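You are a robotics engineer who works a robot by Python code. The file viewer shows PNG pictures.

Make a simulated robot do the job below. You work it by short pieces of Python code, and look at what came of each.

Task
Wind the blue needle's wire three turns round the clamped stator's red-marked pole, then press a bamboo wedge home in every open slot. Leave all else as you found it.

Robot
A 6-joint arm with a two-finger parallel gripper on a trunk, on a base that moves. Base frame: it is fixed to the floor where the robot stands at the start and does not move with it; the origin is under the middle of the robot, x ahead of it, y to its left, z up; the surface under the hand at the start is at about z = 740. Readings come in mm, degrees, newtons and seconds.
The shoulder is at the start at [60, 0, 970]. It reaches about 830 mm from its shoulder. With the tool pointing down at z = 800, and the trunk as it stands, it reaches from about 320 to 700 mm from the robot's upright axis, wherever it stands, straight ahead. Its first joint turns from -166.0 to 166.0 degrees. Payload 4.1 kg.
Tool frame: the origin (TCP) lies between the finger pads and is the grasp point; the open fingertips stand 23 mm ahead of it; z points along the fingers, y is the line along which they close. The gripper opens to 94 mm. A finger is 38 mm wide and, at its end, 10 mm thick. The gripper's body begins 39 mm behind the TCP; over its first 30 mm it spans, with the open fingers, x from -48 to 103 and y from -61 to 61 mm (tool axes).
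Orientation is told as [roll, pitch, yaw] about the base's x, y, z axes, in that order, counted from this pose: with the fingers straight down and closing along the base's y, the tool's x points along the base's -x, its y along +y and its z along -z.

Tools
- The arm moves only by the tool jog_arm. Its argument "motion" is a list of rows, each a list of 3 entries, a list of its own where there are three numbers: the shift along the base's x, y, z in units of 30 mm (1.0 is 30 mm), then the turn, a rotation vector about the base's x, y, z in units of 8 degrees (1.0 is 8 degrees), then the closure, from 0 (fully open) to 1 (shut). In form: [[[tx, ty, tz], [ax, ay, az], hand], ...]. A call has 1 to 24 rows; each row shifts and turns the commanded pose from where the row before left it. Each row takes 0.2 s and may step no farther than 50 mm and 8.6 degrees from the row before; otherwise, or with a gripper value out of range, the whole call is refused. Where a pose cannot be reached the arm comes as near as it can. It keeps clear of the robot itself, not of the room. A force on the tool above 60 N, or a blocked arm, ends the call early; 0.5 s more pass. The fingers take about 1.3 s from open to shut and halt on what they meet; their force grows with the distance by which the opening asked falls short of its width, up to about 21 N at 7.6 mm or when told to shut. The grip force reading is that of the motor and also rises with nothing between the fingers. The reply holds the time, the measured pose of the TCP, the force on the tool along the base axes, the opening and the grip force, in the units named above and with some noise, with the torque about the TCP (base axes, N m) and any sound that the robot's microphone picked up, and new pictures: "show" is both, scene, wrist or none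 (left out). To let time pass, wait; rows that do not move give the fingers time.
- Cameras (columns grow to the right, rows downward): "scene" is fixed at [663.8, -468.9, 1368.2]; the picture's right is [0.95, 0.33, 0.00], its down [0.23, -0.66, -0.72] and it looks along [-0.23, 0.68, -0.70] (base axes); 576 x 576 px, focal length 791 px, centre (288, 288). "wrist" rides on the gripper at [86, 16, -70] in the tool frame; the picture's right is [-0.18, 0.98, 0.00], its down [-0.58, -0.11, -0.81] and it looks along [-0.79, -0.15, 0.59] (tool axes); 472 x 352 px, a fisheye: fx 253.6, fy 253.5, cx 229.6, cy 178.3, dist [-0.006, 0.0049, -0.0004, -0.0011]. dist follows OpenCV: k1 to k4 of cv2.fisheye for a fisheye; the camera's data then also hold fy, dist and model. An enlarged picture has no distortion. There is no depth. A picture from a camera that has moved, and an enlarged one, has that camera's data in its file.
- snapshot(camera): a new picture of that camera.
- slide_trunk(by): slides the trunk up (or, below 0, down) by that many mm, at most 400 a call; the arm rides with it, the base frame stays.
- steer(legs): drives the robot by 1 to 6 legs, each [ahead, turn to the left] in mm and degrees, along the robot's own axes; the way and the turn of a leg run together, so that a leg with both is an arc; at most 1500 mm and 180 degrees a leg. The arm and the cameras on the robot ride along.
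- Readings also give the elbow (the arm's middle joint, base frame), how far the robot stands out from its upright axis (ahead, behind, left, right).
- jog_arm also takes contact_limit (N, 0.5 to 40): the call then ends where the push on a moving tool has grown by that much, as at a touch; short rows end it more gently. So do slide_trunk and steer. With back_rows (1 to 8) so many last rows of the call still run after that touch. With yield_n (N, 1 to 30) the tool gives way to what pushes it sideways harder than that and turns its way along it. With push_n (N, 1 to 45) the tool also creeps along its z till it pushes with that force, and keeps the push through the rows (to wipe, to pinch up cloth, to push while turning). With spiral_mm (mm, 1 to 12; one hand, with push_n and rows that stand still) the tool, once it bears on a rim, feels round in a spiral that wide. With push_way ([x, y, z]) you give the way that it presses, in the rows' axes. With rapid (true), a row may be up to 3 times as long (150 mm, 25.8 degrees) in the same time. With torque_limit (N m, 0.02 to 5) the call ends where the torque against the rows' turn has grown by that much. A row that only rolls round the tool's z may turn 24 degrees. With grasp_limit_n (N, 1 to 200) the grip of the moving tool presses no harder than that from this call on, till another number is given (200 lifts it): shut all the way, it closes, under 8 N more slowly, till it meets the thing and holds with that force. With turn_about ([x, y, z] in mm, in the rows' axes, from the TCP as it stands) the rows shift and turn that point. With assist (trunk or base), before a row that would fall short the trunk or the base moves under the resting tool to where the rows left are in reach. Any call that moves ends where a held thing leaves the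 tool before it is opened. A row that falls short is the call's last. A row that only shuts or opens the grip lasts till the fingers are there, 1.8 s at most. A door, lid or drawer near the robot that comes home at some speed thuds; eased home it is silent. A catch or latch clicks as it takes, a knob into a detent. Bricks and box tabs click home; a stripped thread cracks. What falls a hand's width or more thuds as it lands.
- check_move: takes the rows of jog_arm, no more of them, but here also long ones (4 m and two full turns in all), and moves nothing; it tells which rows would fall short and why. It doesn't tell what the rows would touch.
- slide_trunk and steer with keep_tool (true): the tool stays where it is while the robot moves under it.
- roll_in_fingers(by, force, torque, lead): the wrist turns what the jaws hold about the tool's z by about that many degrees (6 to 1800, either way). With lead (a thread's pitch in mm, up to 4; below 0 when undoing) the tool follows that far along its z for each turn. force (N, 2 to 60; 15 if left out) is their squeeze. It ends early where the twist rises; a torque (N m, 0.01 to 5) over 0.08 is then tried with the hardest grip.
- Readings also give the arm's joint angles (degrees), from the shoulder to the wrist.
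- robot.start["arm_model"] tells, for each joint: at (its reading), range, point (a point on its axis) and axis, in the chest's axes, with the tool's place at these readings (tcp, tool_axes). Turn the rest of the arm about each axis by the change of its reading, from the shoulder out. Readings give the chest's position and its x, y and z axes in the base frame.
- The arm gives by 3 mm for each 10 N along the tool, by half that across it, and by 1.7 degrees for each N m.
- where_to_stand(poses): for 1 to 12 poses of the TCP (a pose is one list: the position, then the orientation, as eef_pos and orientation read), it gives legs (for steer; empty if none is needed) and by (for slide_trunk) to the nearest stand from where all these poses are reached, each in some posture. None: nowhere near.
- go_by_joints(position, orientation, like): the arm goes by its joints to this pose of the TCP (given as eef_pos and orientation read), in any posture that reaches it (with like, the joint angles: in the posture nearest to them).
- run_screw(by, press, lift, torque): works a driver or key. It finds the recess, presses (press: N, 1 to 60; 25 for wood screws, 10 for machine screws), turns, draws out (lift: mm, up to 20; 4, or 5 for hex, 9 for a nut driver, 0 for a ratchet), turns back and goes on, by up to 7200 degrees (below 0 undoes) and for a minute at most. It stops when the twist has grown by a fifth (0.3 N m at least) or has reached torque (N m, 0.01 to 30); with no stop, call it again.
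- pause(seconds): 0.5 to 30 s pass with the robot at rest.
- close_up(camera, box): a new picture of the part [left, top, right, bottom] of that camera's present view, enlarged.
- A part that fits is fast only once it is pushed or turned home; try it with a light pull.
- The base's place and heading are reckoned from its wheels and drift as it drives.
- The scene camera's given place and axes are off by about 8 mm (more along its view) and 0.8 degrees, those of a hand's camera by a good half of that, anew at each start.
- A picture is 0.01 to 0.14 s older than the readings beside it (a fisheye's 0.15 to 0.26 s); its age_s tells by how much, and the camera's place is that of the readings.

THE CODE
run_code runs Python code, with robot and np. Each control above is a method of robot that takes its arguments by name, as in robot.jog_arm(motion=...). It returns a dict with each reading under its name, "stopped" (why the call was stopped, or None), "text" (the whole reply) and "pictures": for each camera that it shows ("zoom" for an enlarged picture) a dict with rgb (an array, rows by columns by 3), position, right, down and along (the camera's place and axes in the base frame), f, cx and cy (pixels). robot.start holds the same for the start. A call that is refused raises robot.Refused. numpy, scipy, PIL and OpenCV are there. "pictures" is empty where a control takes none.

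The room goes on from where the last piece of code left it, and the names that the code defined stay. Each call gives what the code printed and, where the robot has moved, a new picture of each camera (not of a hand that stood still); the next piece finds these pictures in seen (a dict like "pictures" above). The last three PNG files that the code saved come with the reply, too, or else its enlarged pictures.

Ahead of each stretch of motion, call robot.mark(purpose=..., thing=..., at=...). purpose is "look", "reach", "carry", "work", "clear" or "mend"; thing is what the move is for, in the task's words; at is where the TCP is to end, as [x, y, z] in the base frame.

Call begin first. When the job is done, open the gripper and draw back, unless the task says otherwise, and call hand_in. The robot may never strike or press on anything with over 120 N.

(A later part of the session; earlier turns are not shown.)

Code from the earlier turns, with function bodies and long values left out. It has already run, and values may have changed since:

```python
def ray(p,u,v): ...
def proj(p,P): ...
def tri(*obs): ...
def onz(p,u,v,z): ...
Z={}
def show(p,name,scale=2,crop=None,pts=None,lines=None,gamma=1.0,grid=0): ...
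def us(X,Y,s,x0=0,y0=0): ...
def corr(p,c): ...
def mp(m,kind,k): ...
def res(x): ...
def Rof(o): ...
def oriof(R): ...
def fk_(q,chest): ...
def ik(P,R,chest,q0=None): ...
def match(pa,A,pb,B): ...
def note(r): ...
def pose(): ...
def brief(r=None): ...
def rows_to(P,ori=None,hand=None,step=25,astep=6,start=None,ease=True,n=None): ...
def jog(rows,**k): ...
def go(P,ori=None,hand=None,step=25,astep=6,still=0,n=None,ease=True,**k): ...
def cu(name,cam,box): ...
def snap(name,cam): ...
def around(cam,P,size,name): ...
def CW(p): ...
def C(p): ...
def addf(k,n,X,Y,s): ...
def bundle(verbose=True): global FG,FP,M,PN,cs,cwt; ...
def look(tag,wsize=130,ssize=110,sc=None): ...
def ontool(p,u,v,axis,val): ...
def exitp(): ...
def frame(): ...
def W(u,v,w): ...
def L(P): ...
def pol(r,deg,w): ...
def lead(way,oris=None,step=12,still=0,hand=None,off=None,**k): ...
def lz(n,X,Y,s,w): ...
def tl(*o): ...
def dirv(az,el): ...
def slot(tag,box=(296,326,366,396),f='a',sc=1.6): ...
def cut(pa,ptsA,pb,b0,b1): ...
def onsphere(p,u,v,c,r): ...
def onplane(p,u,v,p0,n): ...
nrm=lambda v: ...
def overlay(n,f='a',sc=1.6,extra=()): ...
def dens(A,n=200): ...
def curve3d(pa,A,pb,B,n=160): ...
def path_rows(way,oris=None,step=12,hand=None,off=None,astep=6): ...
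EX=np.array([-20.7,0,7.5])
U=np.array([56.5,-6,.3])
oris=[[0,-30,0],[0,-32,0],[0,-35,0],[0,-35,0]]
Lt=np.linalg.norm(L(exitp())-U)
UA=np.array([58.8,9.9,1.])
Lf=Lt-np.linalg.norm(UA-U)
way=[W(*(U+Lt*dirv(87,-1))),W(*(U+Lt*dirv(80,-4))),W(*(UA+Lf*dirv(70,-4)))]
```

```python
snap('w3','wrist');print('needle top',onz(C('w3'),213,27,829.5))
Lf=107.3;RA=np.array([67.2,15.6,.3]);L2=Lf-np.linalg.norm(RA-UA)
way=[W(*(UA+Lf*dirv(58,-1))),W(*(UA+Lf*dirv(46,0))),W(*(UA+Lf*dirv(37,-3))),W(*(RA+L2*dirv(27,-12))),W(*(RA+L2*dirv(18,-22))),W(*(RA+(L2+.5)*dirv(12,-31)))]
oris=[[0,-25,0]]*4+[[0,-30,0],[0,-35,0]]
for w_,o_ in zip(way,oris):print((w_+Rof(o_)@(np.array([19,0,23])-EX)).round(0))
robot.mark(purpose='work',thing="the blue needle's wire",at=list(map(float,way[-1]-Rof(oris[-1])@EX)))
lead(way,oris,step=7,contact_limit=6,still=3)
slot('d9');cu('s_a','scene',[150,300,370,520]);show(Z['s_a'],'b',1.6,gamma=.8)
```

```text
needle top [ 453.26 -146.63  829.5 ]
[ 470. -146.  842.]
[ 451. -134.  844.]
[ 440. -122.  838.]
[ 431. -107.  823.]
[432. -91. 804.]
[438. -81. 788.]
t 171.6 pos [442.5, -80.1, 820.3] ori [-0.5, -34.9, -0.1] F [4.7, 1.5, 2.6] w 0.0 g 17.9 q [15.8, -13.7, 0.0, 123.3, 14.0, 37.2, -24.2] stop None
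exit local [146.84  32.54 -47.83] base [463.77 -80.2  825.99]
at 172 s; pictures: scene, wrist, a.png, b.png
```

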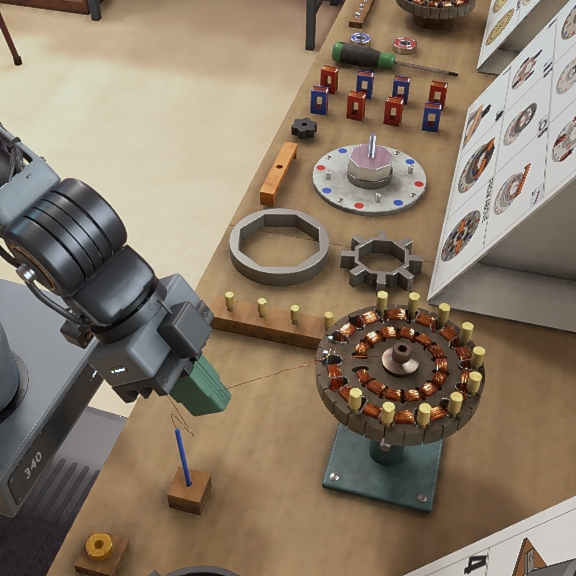

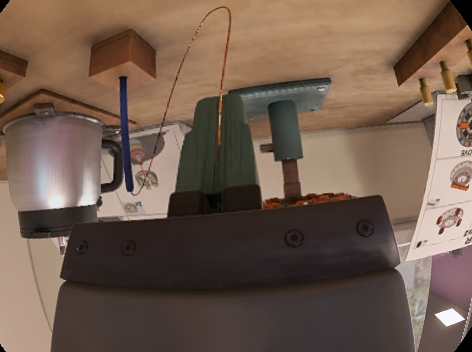

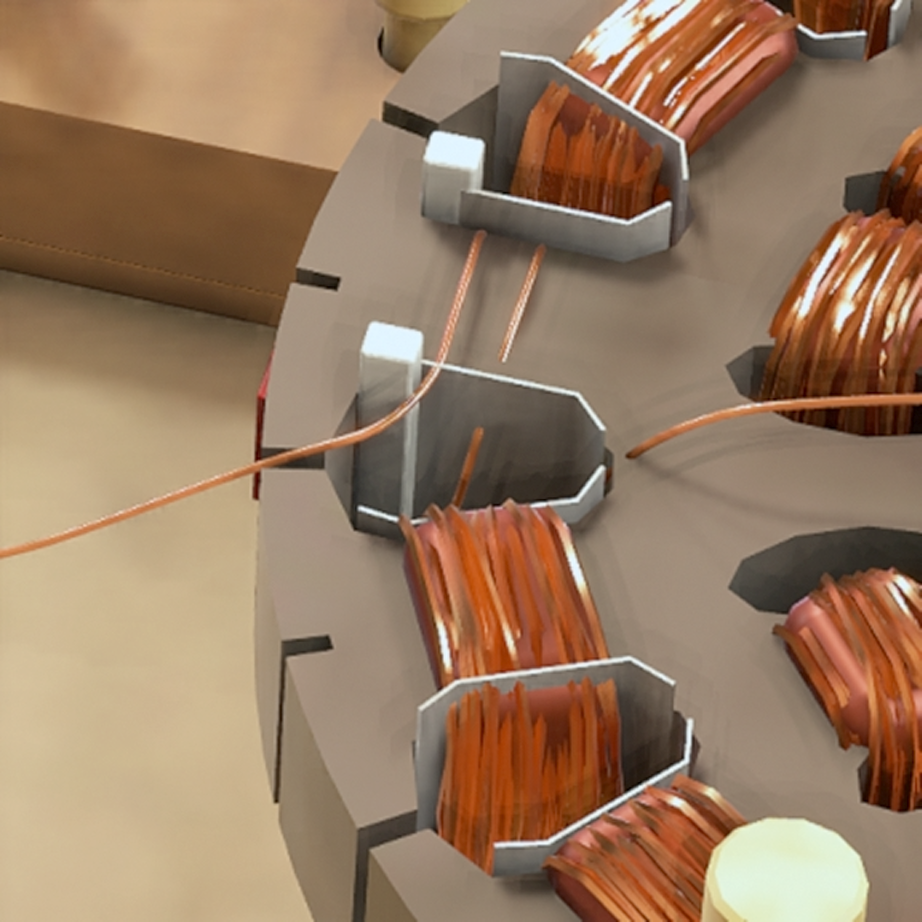

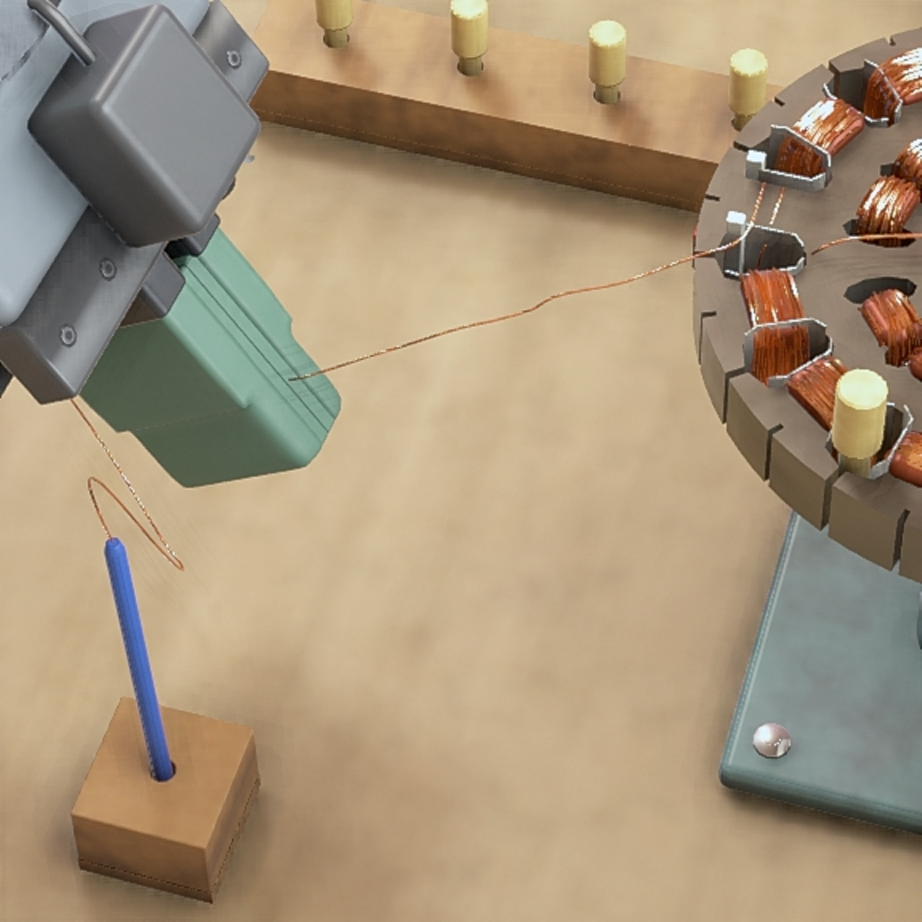

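```python
L2=np.linalg.norm(L(exitp())-RA);print(L2,lz('s_d9',262,463,1.6,.4))
way=[W(*(RA+(L2-.3)*dirv(4,-34))),W(*(RA+(L2-.3)*dirv(-5,-37)))]
robot.mark(purpose='work',thing="the blue needle's wire",at=list(map(float,way[-1]-Rof([0,-35,0])@EX)))
lead(way,[[0,-35,0]]*2,step=5,contact_limit=5,still=3)
slot('d10')
```

```text
94.58033524781322 [67.03 16.16  0.4 ]
t 174.3 pos [444.1, -56.8, 811.4] ori [0.0, -34.9, 0.1] F [2.6, -0.3, 2.1] w 0.0 g 17.6 q [11.3, -13.6, 0.0, 124.8, 11.4, 34.9, -18.8] stop None
exit local [143.71   9.26 -56.73] base [465.37 -56.76 817.09]
at 174 s; pictures: scene, wrist, a.png
```

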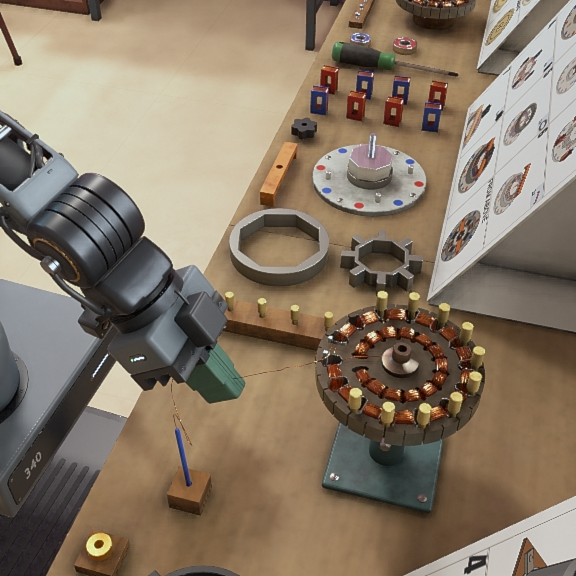

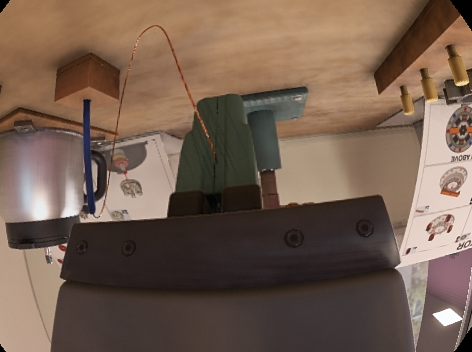

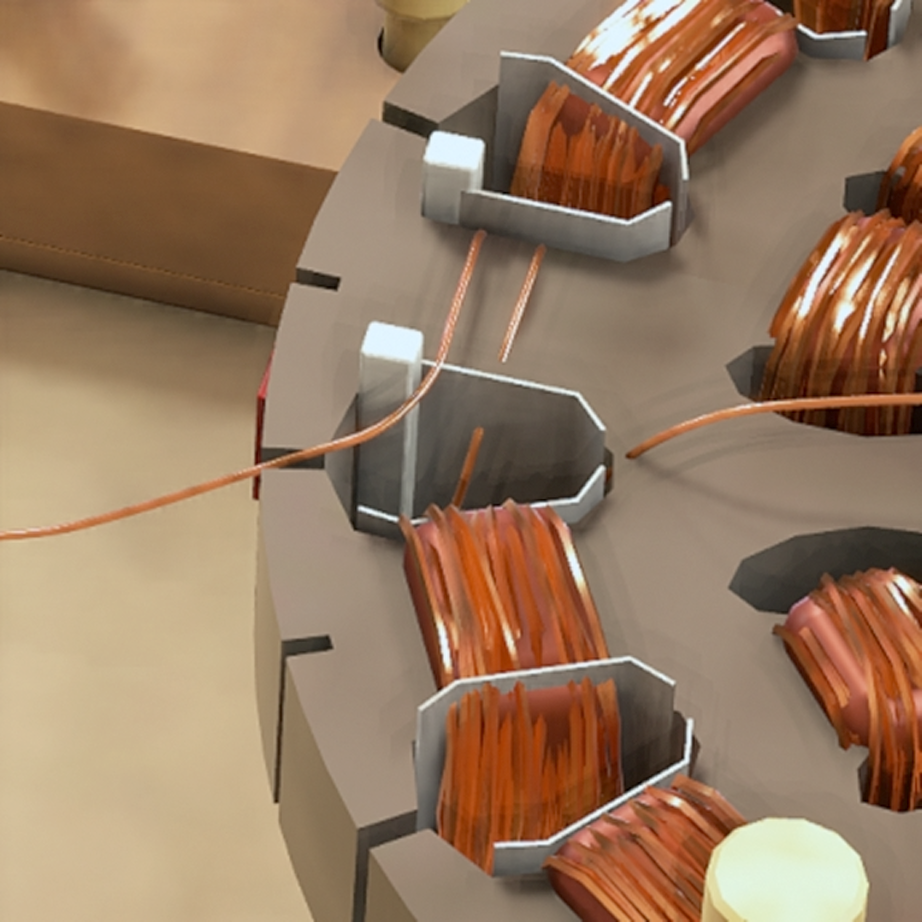

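```python
L2=np.linalg.norm(L(exitp())-RA);print(L2)
way=[W(*(RA+(L2+.5)*dirv(-13,-37))),W(*(RA+(L2+.5)*dirv(-22,-37)))]
robot.mark(purpose='work',thing="the blue needle's wire",at=list(map(float,way[-1]-Rof([0,-35,0])@EX)))
lead(way,[[0,-35,0]]*2,step=5,contact_limit=5,still=3)
slot('d11')
```

```text
95.63767337964015
t 176.3 pos [448.2, -36.5, 811.0] ori [0.2, -35.6, -0.2] F [2.4, -1.0, 2.5] w 0.0 g 17.4 q [7.1, -13.7, 0.0, 125.2, 7.7, 33.4, -12.1] stop None
exit local [138.37 -10.65 -56.87] base [469.4  -36.55 816.95]
at 176 s; pictures: scene, wrist, a.png
```

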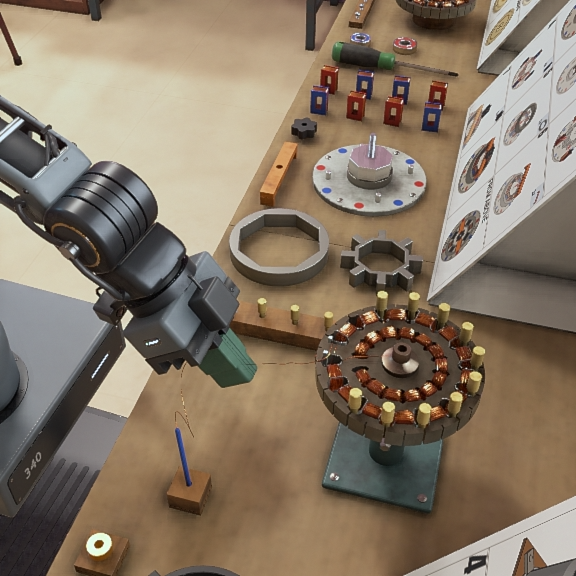

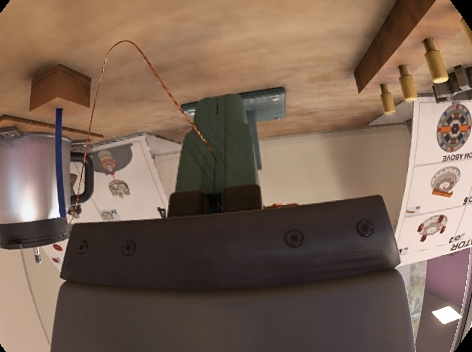

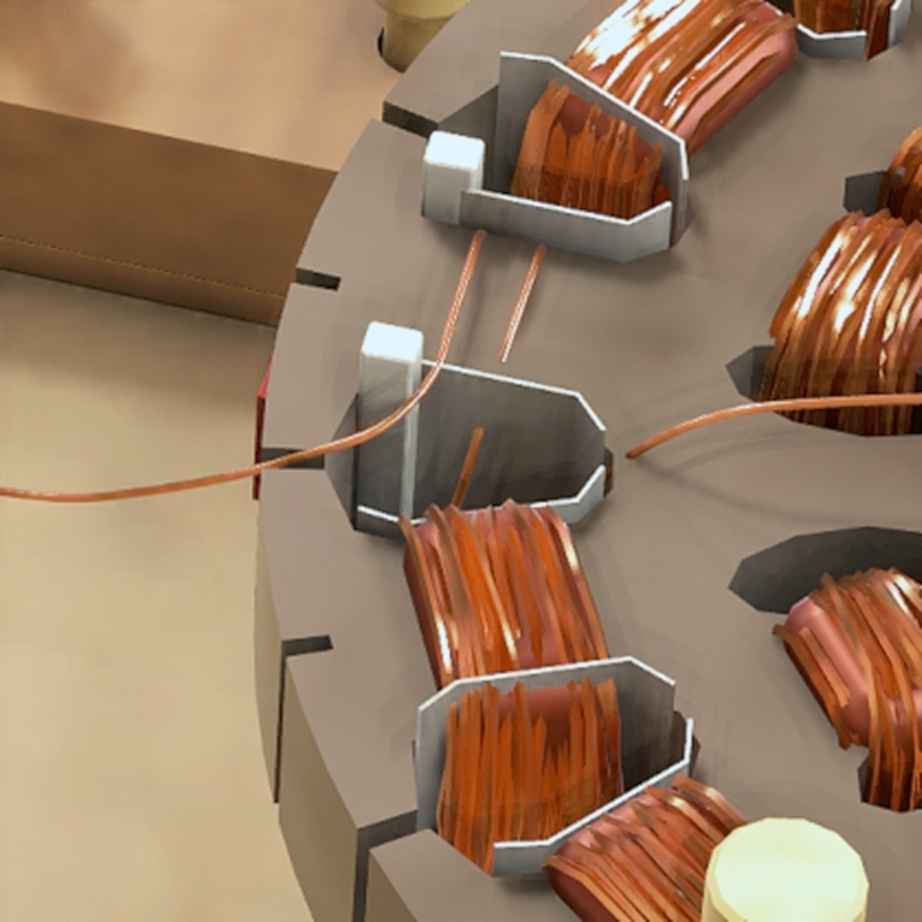

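```python
L2=np.linalg.norm(L(exitp())-RA);print(L2)
way=[W(*(RA+(L2+dl)*dirv(a,e))) for a,e,dl in[(-5,-41,.3),(12,-46,.6),(26,-52,1)]]
robot.mark(purpose='work',thing="the blue needle's wire",at=list(map(float,way[-1]-Rof([0,-35,0])@EX)))
lead(way,[[0,-35,0]]*3,step=6,contact_limit=5,still=3)
print(np.linalg.norm(L(exitp())-RA))
slot('d12')
```

```text
94.99025275404621
t 179.7 pos [469.5, -84.8, 791.6] ori [0.1, -34.8, -0.1] F [-0.3, -0.1, 0.6] w 0.0 g 17.4 q [15.5, -6.8, 0.0, 121.9, 16.7, 32.2, -27.0] stop None
exit local [120.18  38.91 -76.57] base [490.78 -84.82 797.26]
96.22755322896901
at 180 s; pictures: scene, wrist, a.png
```

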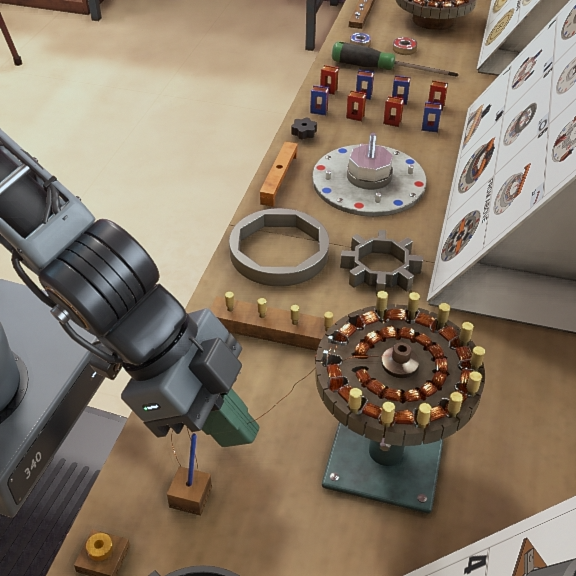

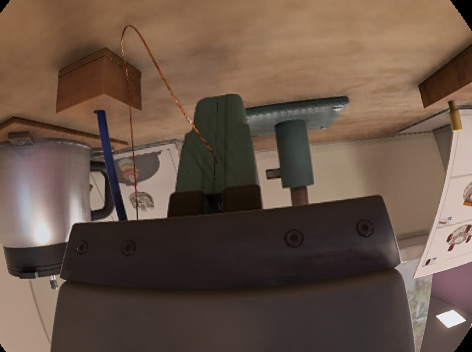

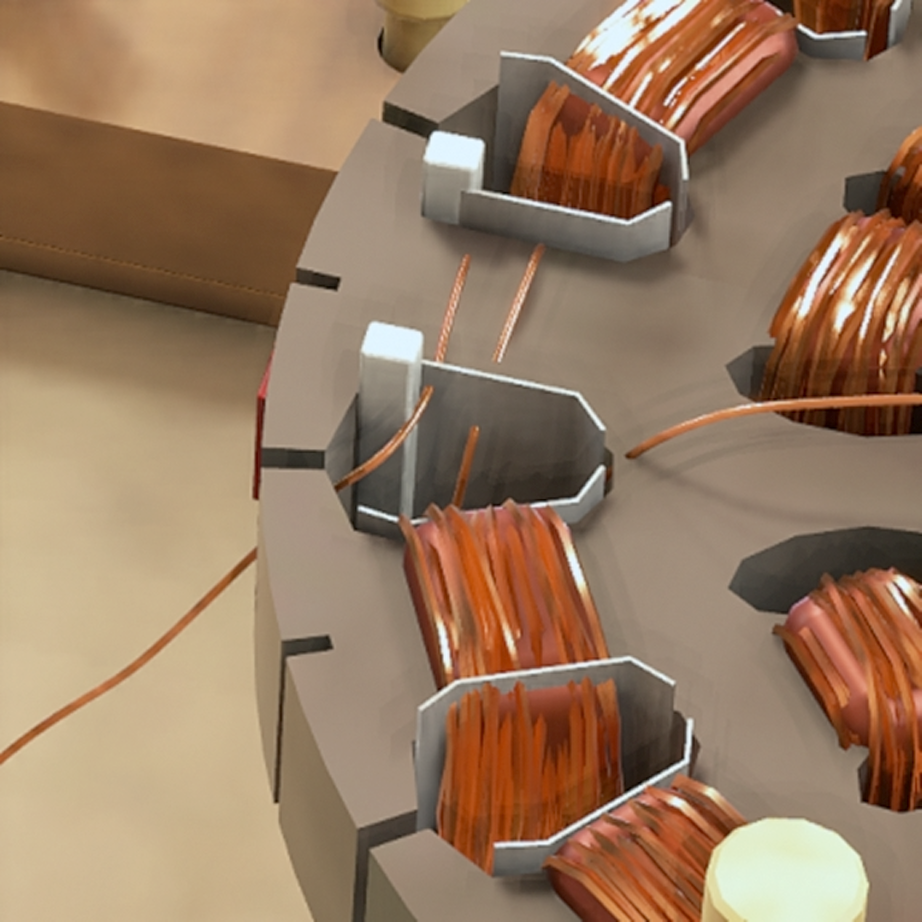

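```python
PA=np.array([58.3,9,.3])
way=[W(*(PA+106.5*dirv(20,-53))),W(*(PA+107.5*dirv(16,-60)))]
robot.mark(purpose='work',thing="the blue needle's wire",at=list(map(float,way[-1]-Rof([0,-35,0])@EX)))
lead(way,[[0,-35,0]]*2,step=4,contact_limit=5,still=2)
slot('d13')
robot.mark(purpose='reach',thing="the blue needle's wire",at=[490,-63,797])
jog([[[0,0,0],[0,0,0],0.68]]);brief()
cu('s_b','scene',[225,325,365,465]);show(Z['s_b'],'b',1.6,gamma=.8)
cu('w_a','wrist',[130,30,330,230]);show(Z['w_a'],'c',2,gamma=.8)
```

```text
t 181.1 pos [469.6, -82.3, 789.3] ori [0.1, -34.8, -0.1] F [1.3, -0.6, 1.6] w 0.0 g 18.0 q [14.9, -6.8, 0.0, 122.4, 16.4, 31.5, -26.3] stop stopped in row 4: the force on the tool changed by as much as was asked; the commanded pose now lies on the row's line, as far along as the tool got
exit local [119.92  36.43 -78.87] base [490.88 -82.32 794.96]
t 182.1 pos [469.5, -82.3, 788.8] ori [0.1, -34.8, 0.4] F [-0.1, 0.1, 0.3] w 30.1 g 0.1 q [15.0, -6.7, 0.0, 122.4, 17.0, 31.6, -27.3] stop None
at 182 s; pictures: scene, wrist, a.png, b.png, c.png
```

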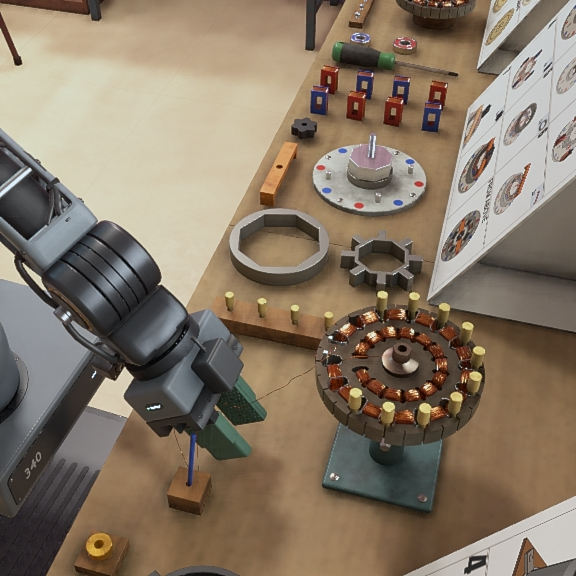

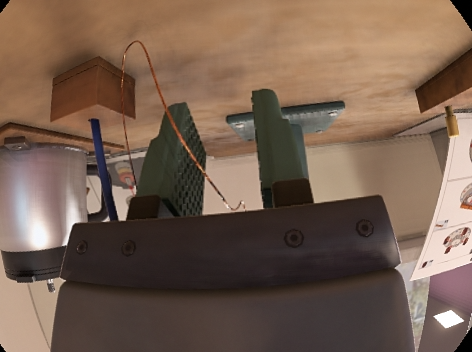

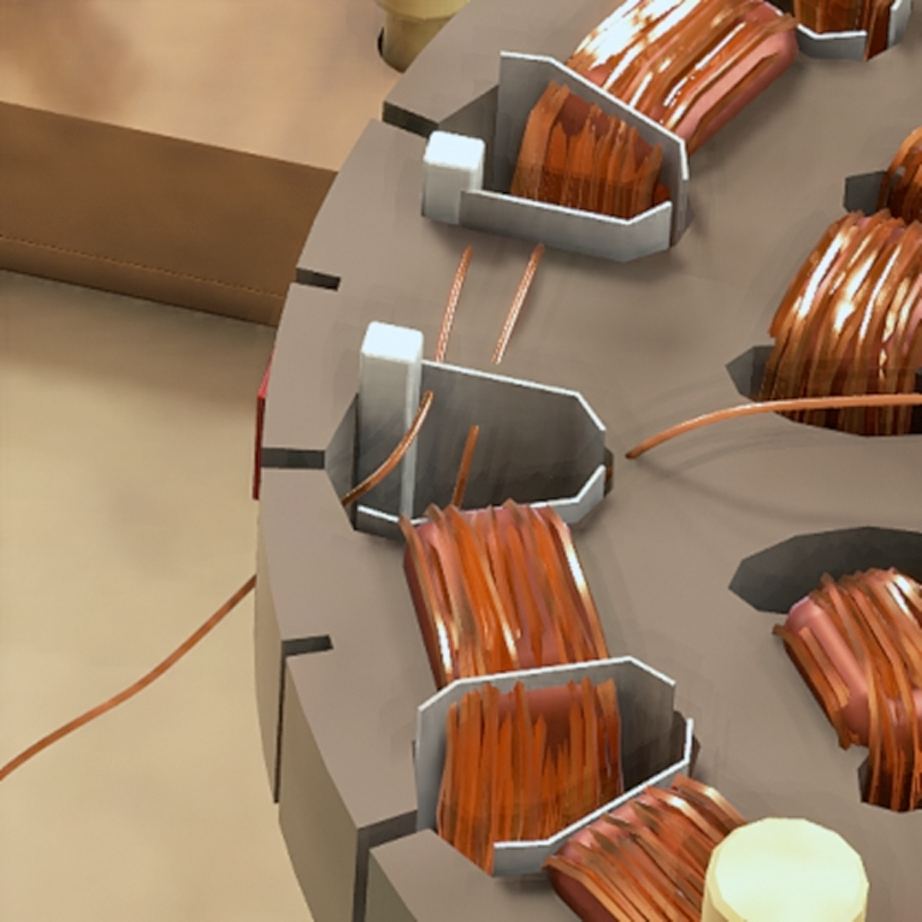

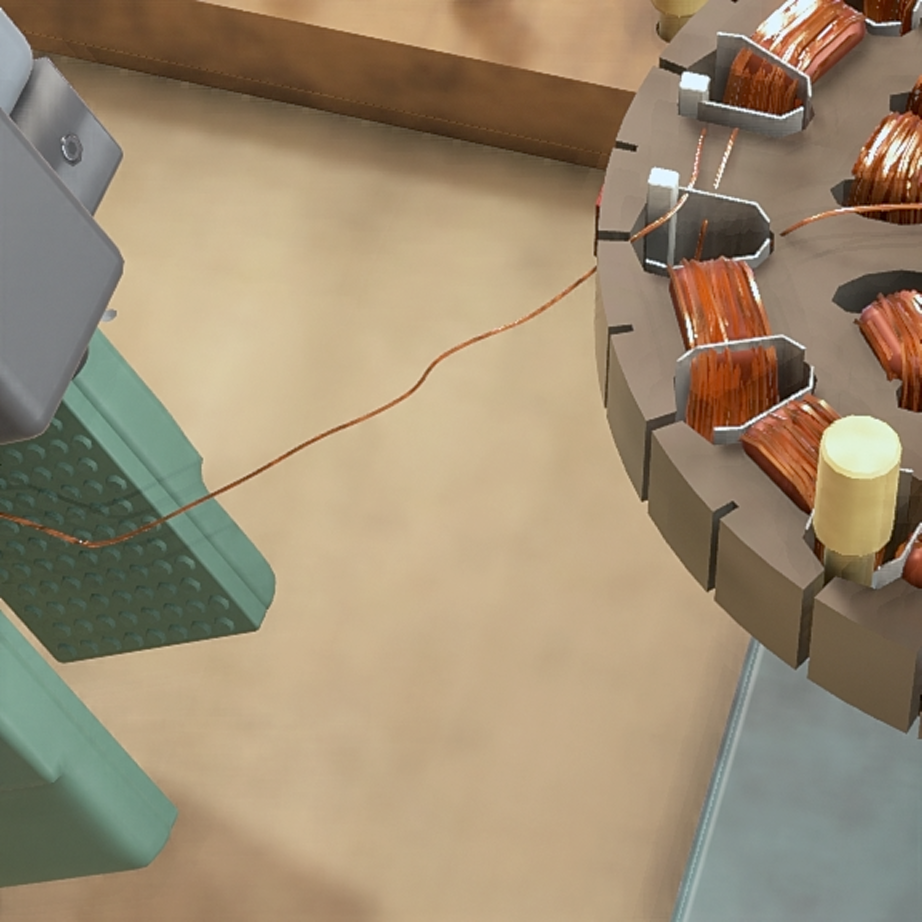

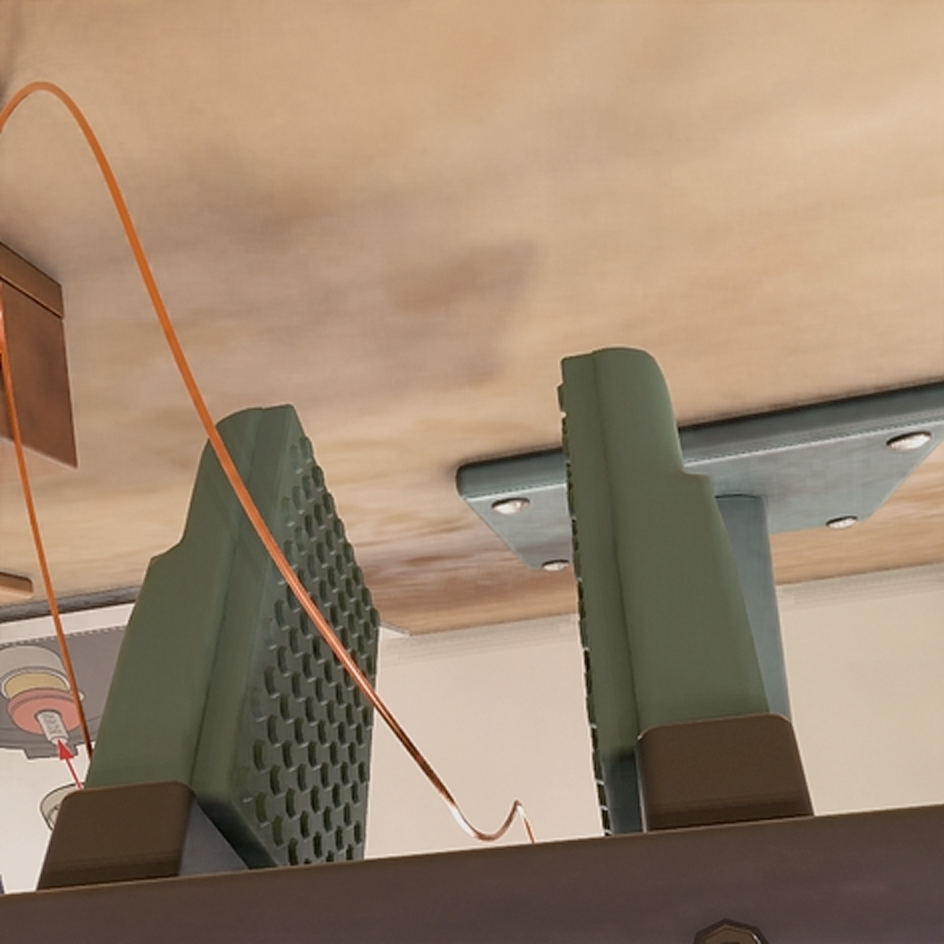

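```python
K,er=tri((C('s_b'),*us(88,545,1.6)),(C('w_a'),*us(517,802,2)));P,R=pose();print(K,er,R.T@(K-P))
Rm=W(67.3,15.5,-4);n=np.cross(K-Rm,[0,0,1])
pts=np.array([onplane(C('s_b'),*us(X_,Y_,1.6),Rm,n) for X_,Y_ in[(596,268),(550,303),(500,329),(440,358),(412,392),(360,420),(320,437),(260,470),(200,502),(140,531),(88,545)]])
s=np.r_[0,np.cumsum(np.linalg.norm(np.diff(pts,axis=0),axis=1))];print(np.c_[pts,s])
print(match(C('s_b'),[us(45,530,1.6),us(5,516,1.6)],C('w_a'),[us(X_,Y_,2) for X_,Y_ in[(517,802),(505,825),(487,838),(465,825),(440,785),(380,705),(300,590),(230,470)]]))
```

```text
[478.78 -78.48 807.19] [0.32, 0.32] [-18.13   3.77  -9.78]
[[542.02 -58.01 867.63   0.  ]
 [536.67 -59.74 860.55   9.04]
 [530.72 -61.67 855.14  17.31]
 [523.48 -64.01 849.02  27.07]
 [520.09 -65.11 841.94  35.  ]
 [513.68 -67.19 835.89  44.06]
 [508.69 -68.8  832.14  50.5 ]
 [501.12 -71.25 824.86  61.29]
 [493.43 -73.74 817.68  72.1 ]
 [485.64 -76.26 811.05  82.63]
 [478.9  -78.44 807.7   90.47]]
[[], []]
at 182 s; pictures: none, as the robot has not moved
```

```python
EX=np.array([-20.7,0,13.]);G=np.array([np.interp(78.5,s,pts[:,i]) for i in range(3)]);print(G)
robot.mark(purpose='reach',thing="the blue needle's wire",at=list(map(float,G-Rof([0,-35,0])@EX)))
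lead([G],[[0,-35,0]],step=8,hand=0.74,still=1)
jog([[[0,0,0],[0,0,0],1.0]]);brief()
cu('s_b','scene',[225,325,365,465]);show(Z['s_b'],'b',1.6,gamma=.8,pts=proj(C('s_b'),exitp()))
print(np.linalg.norm(L(exitp())-PA))
```

```text
[488.7  -75.27 813.65]
t 183.4 pos [464.3, -73.0, 811.0] ori [0.1, -35.0, -0.2] F [-0.1, -0.8, -0.3] w 24.3 g 0.1 q [13.8, -9.4, 0.0, 120.9, 13.7, 35.2, -22.5] stop None
exit local [121.48  27.04 -61.6 ] base [488.71 -73.06 812.22]
t 184.6 pos [464.2, -73.0, 811.0] ori [0.1, -35.0, -0.1] F [0.2, 0.4, -0.2] w 0.1 g 18.2 q [13.8, -9.4, 0.0, 120.9, 13.7, 35.2, -22.5] stop None
90.32779426630059
at 185 s; pictures: scene, wrist, b.png
```

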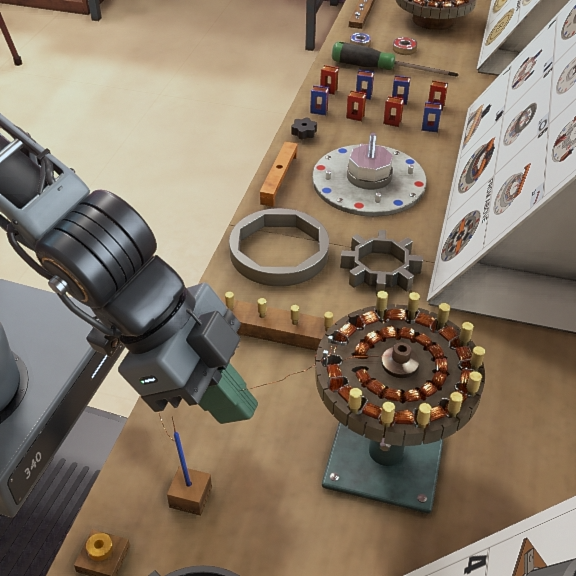

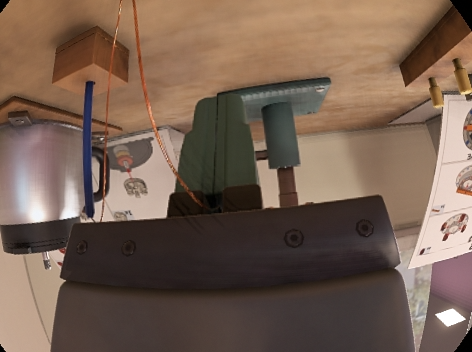

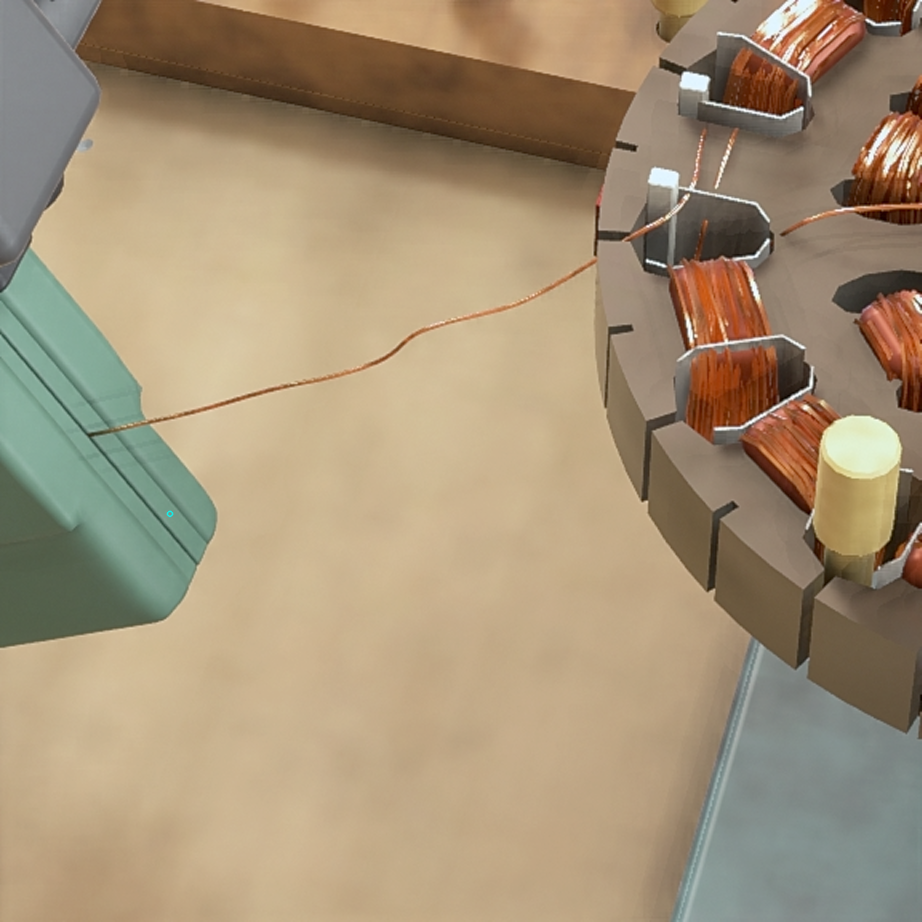

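```python
print(ontool('s_b',*us(91,435,1.6),1,0),ontool('s_b',*us(197,562,1.6),1,0))
EX=np.array([-20.7,0,-1.]);e=L(exitp());print(e,np.linalg.norm(e-PA))
way=[W(*(PA+l*dirv(a,e_))) for a,e_,l in[(15,-42,88.6),(15,-50,89),(16,-58,89.3),(20,-66,89.6)]]
robot.mark(purpose='work',thing="the blue needle's wire",at=list(map(float,way[-1]-Rof([0,-38,0])@EX)))
lead(way,[[0,-35,0]]*3+[[0,-38,0]],step=5,contact_limit=7,still=3)
print(np.linalg.norm(L(exitp())-PA))
slot('d14');cu('s_a','scene',[240,325,370,455]);show(Z['s_a'],'b',1.6,gamma=.8,lines=[proj(C('s_a'),np.array([exitp(),W(*PA)]))])
```

```text
[-18.86   0.    -3.2 ] [-18.57   0.    22.59]
[129.59  26.48 -50.13] 89.0561685593643
t 187.6 pos [501.2, -66.2, 780.2] ori [-0.2, -37.8, 0.1] F [-0.2, 0.7, -0.7] w 0.1 g 18.1 q [11.3, -2.0, 0.0, 120.1, 15.9, 25.4, -23.4] stop None
exit local [ 92.86  22.01 -80.15] base [516.94 -66.17 793.68]
88.516100837805
at 188 s; pictures: scene, wrist, a.png, b.png
```

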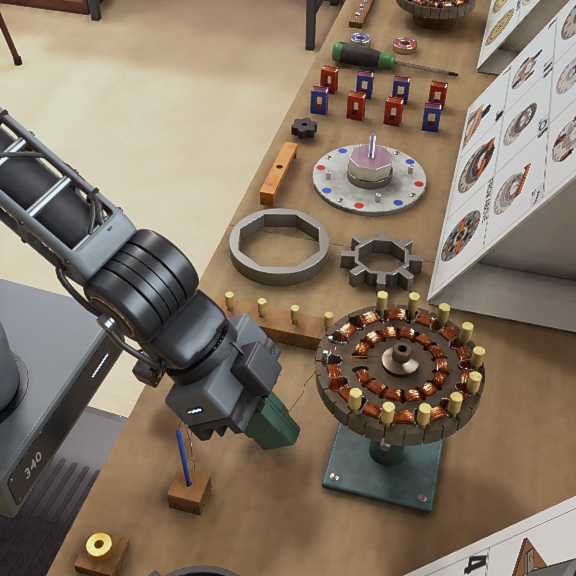

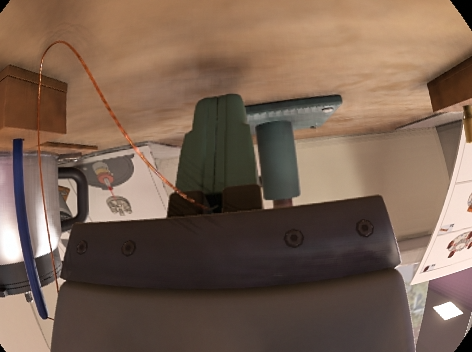

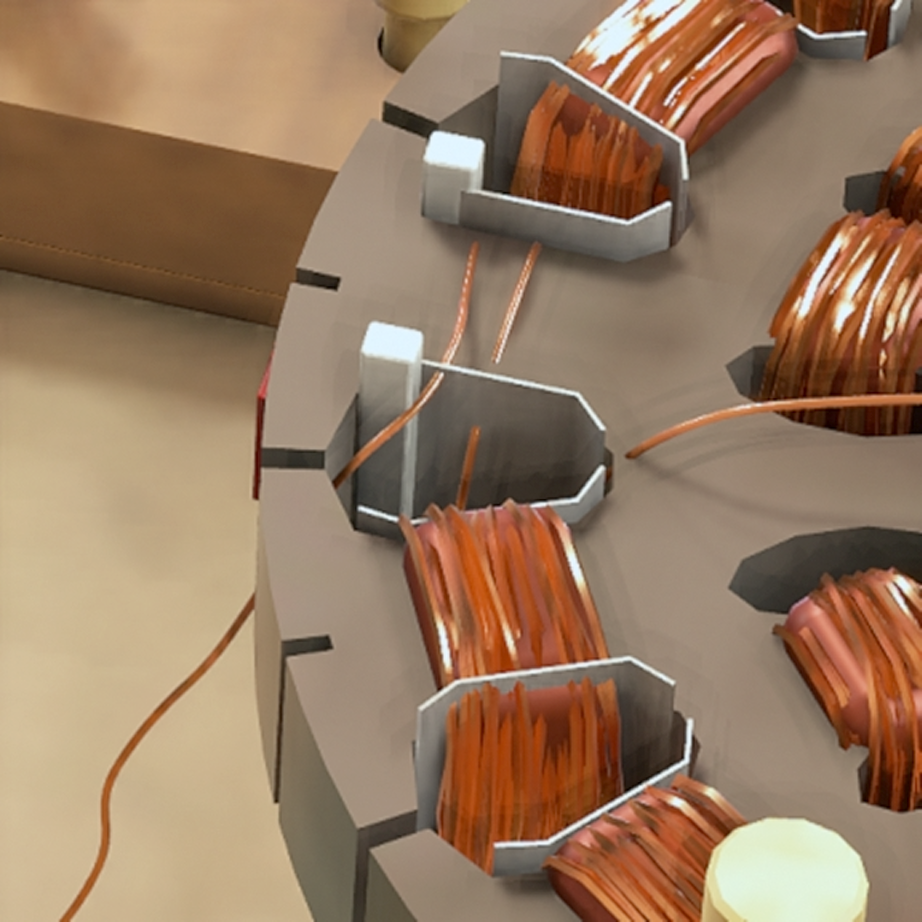

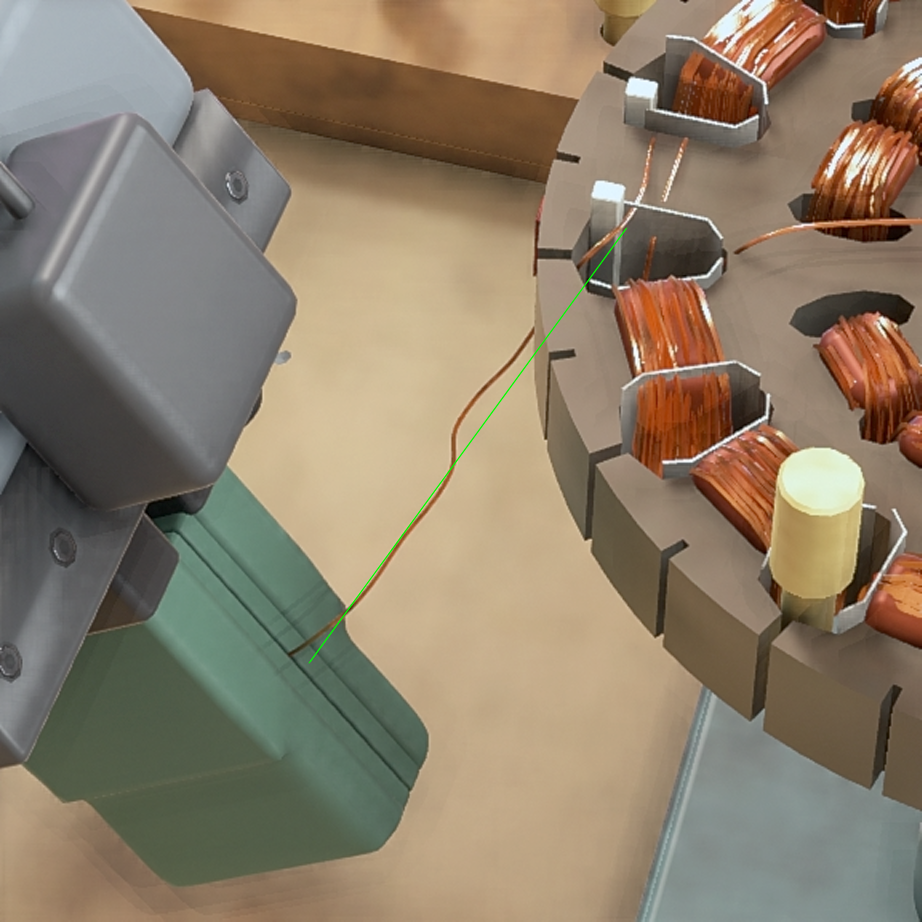

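```python
for X_,Y_ in[(80,185),(0,135),(128,118),(97,133)]:print([ontool('s_all',*us(X_,Y_,1.6),1,y) for y in(0,8,16)])
way=[W(*(PA+l*dirv(a,e_))) for a,e_,l in[(17,-64,92),(17,-66.5,94)]]
robot.mark(purpose='work',thing="the blue needle's wire",at=list(map(float,way[-1]-Rof([0,-38,0])@EX)))
lead(way,[[0,-38,0]]*2,step=2,contact_limit=6,still=3)
print(np.linalg.norm(L(exitp())-PA))
slot('d15');cu('s_a','scene',[240,325,370,455]);show(Z['s_a'],'b',1.6,gamma=.8,lines=[proj(C('s_a'),np.array([exitp(),W(*PA)]))])
```

```text
[array([ 87.91,   0.  , -72.13]), array([ 98.1 ,   8.  , -66.32]), array([108.29,  16.  , -60.5 ])]
[array([ 97.81,   0.  , -91.56]), array([108.18,   8.  , -86.1 ]), array([118.55,  16.  , -80.64])]
[array([ 58.98,   0.  , -86.99]), array([ 68.65,   8.  , -81.45]), array([ 78.32,  16.  , -75.9 ])]
[array([ 70.74,   0.  , -85.17]), array([ 80.62,   8.  , -79.59]), array([ 90.5 ,  16.  , -74.01])]
t 189.6 pos [499.8, -64.4, 773.2] ori [0.0, -38.4, -0.1] F [-0.1, 0.0, 1.3] w 0.1 g 18.9 q [11.0, -2.2, 0.0, 121.4, 16.9, 23.8, -24.1] stop None
exit local [ 94.28  20.17 -86.98] base [515.4  -64.43 786.84]
95.06711216527258
at 190 s; pictures: scene, wrist, a.png, b.png
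```

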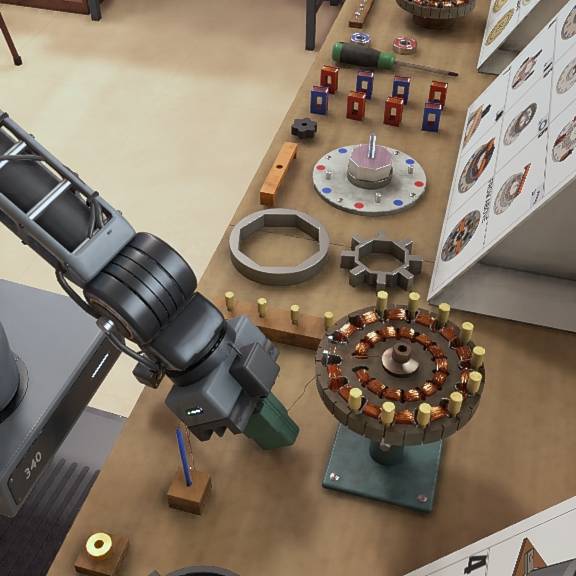

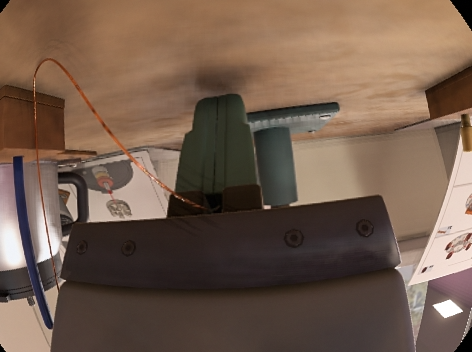

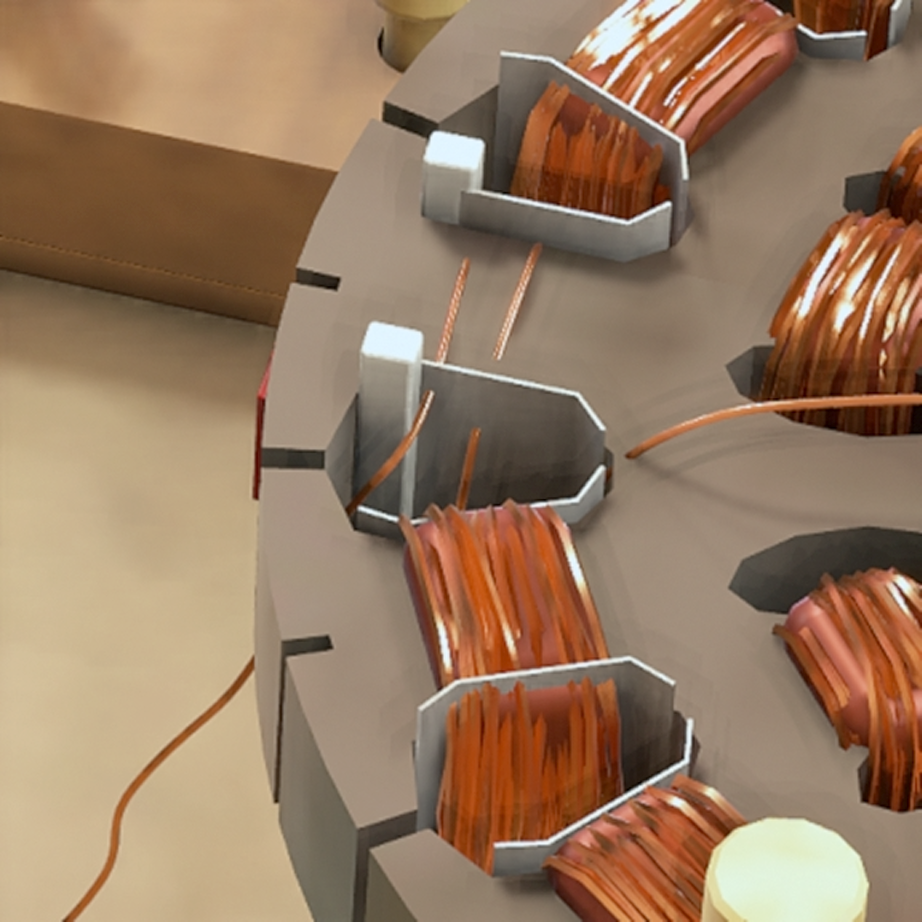

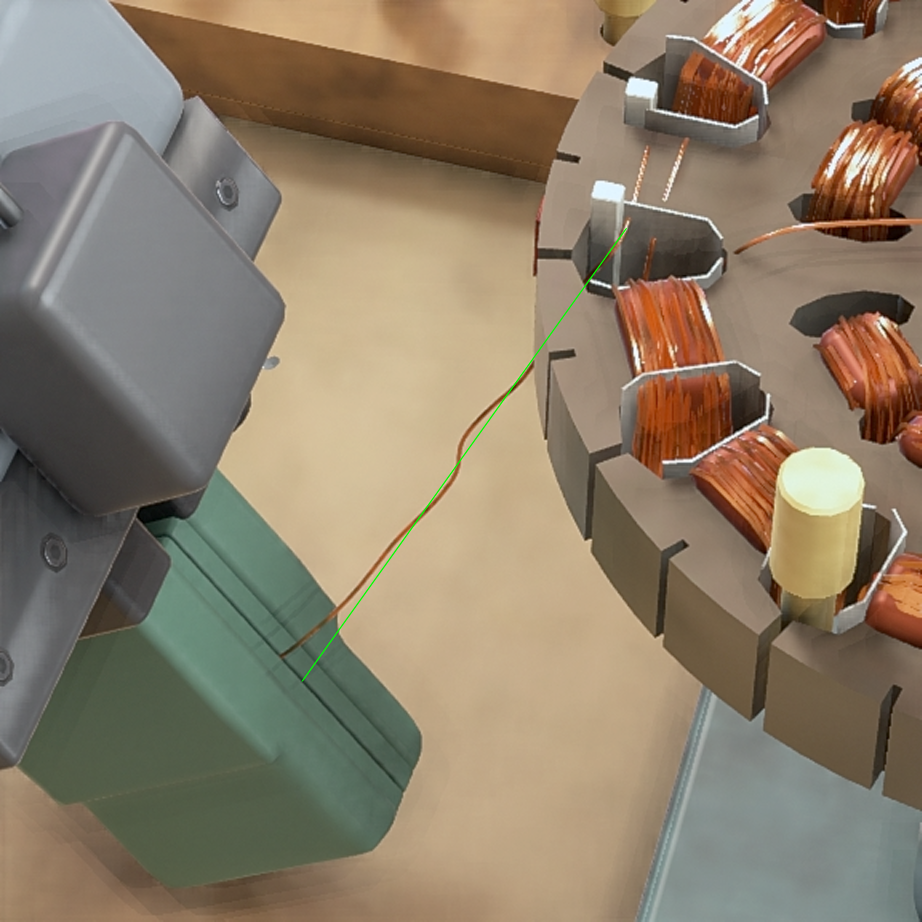

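```python
way=[W(84,20,-87),W(70,19,-86.3),W(56,18,-85.3),W(46,17,-84.5)]
oris=[[0,-39,0],[0,-41,0],[0,-43,0],[0,-44,0]]
robot.mark(purpose='work',thing="the blue needle's wire",at=list(map(float,way[-1]-Rof(oris[-1])@EX)))
lead(way,oris,step=5,contact_limit=4,still=3)
slot('d16');cu('s_a','scene',[260,325,380,445]);show(Z['s_a'],'b',1.6,gamma=.8,lines=[proj(C('s_a'),np.array([exitp(),W(*PA)]))])
```

```text
t 192.6 pos [549.7, -58.0, 774.5] ori [0.5, -43.6, -0.4] F [0.7, 0.3, 0.2] w 0.1 g 18.7 q [9.2, 4.9, 0.0, 115.2, 21.4, 17.7, -26.8] stop None
exit local [ 45.38  17.03 -84.32] base [564.   -58.11 789.5 ]
at 194 s; pictures: scene, wrist, a.png, b.png
```

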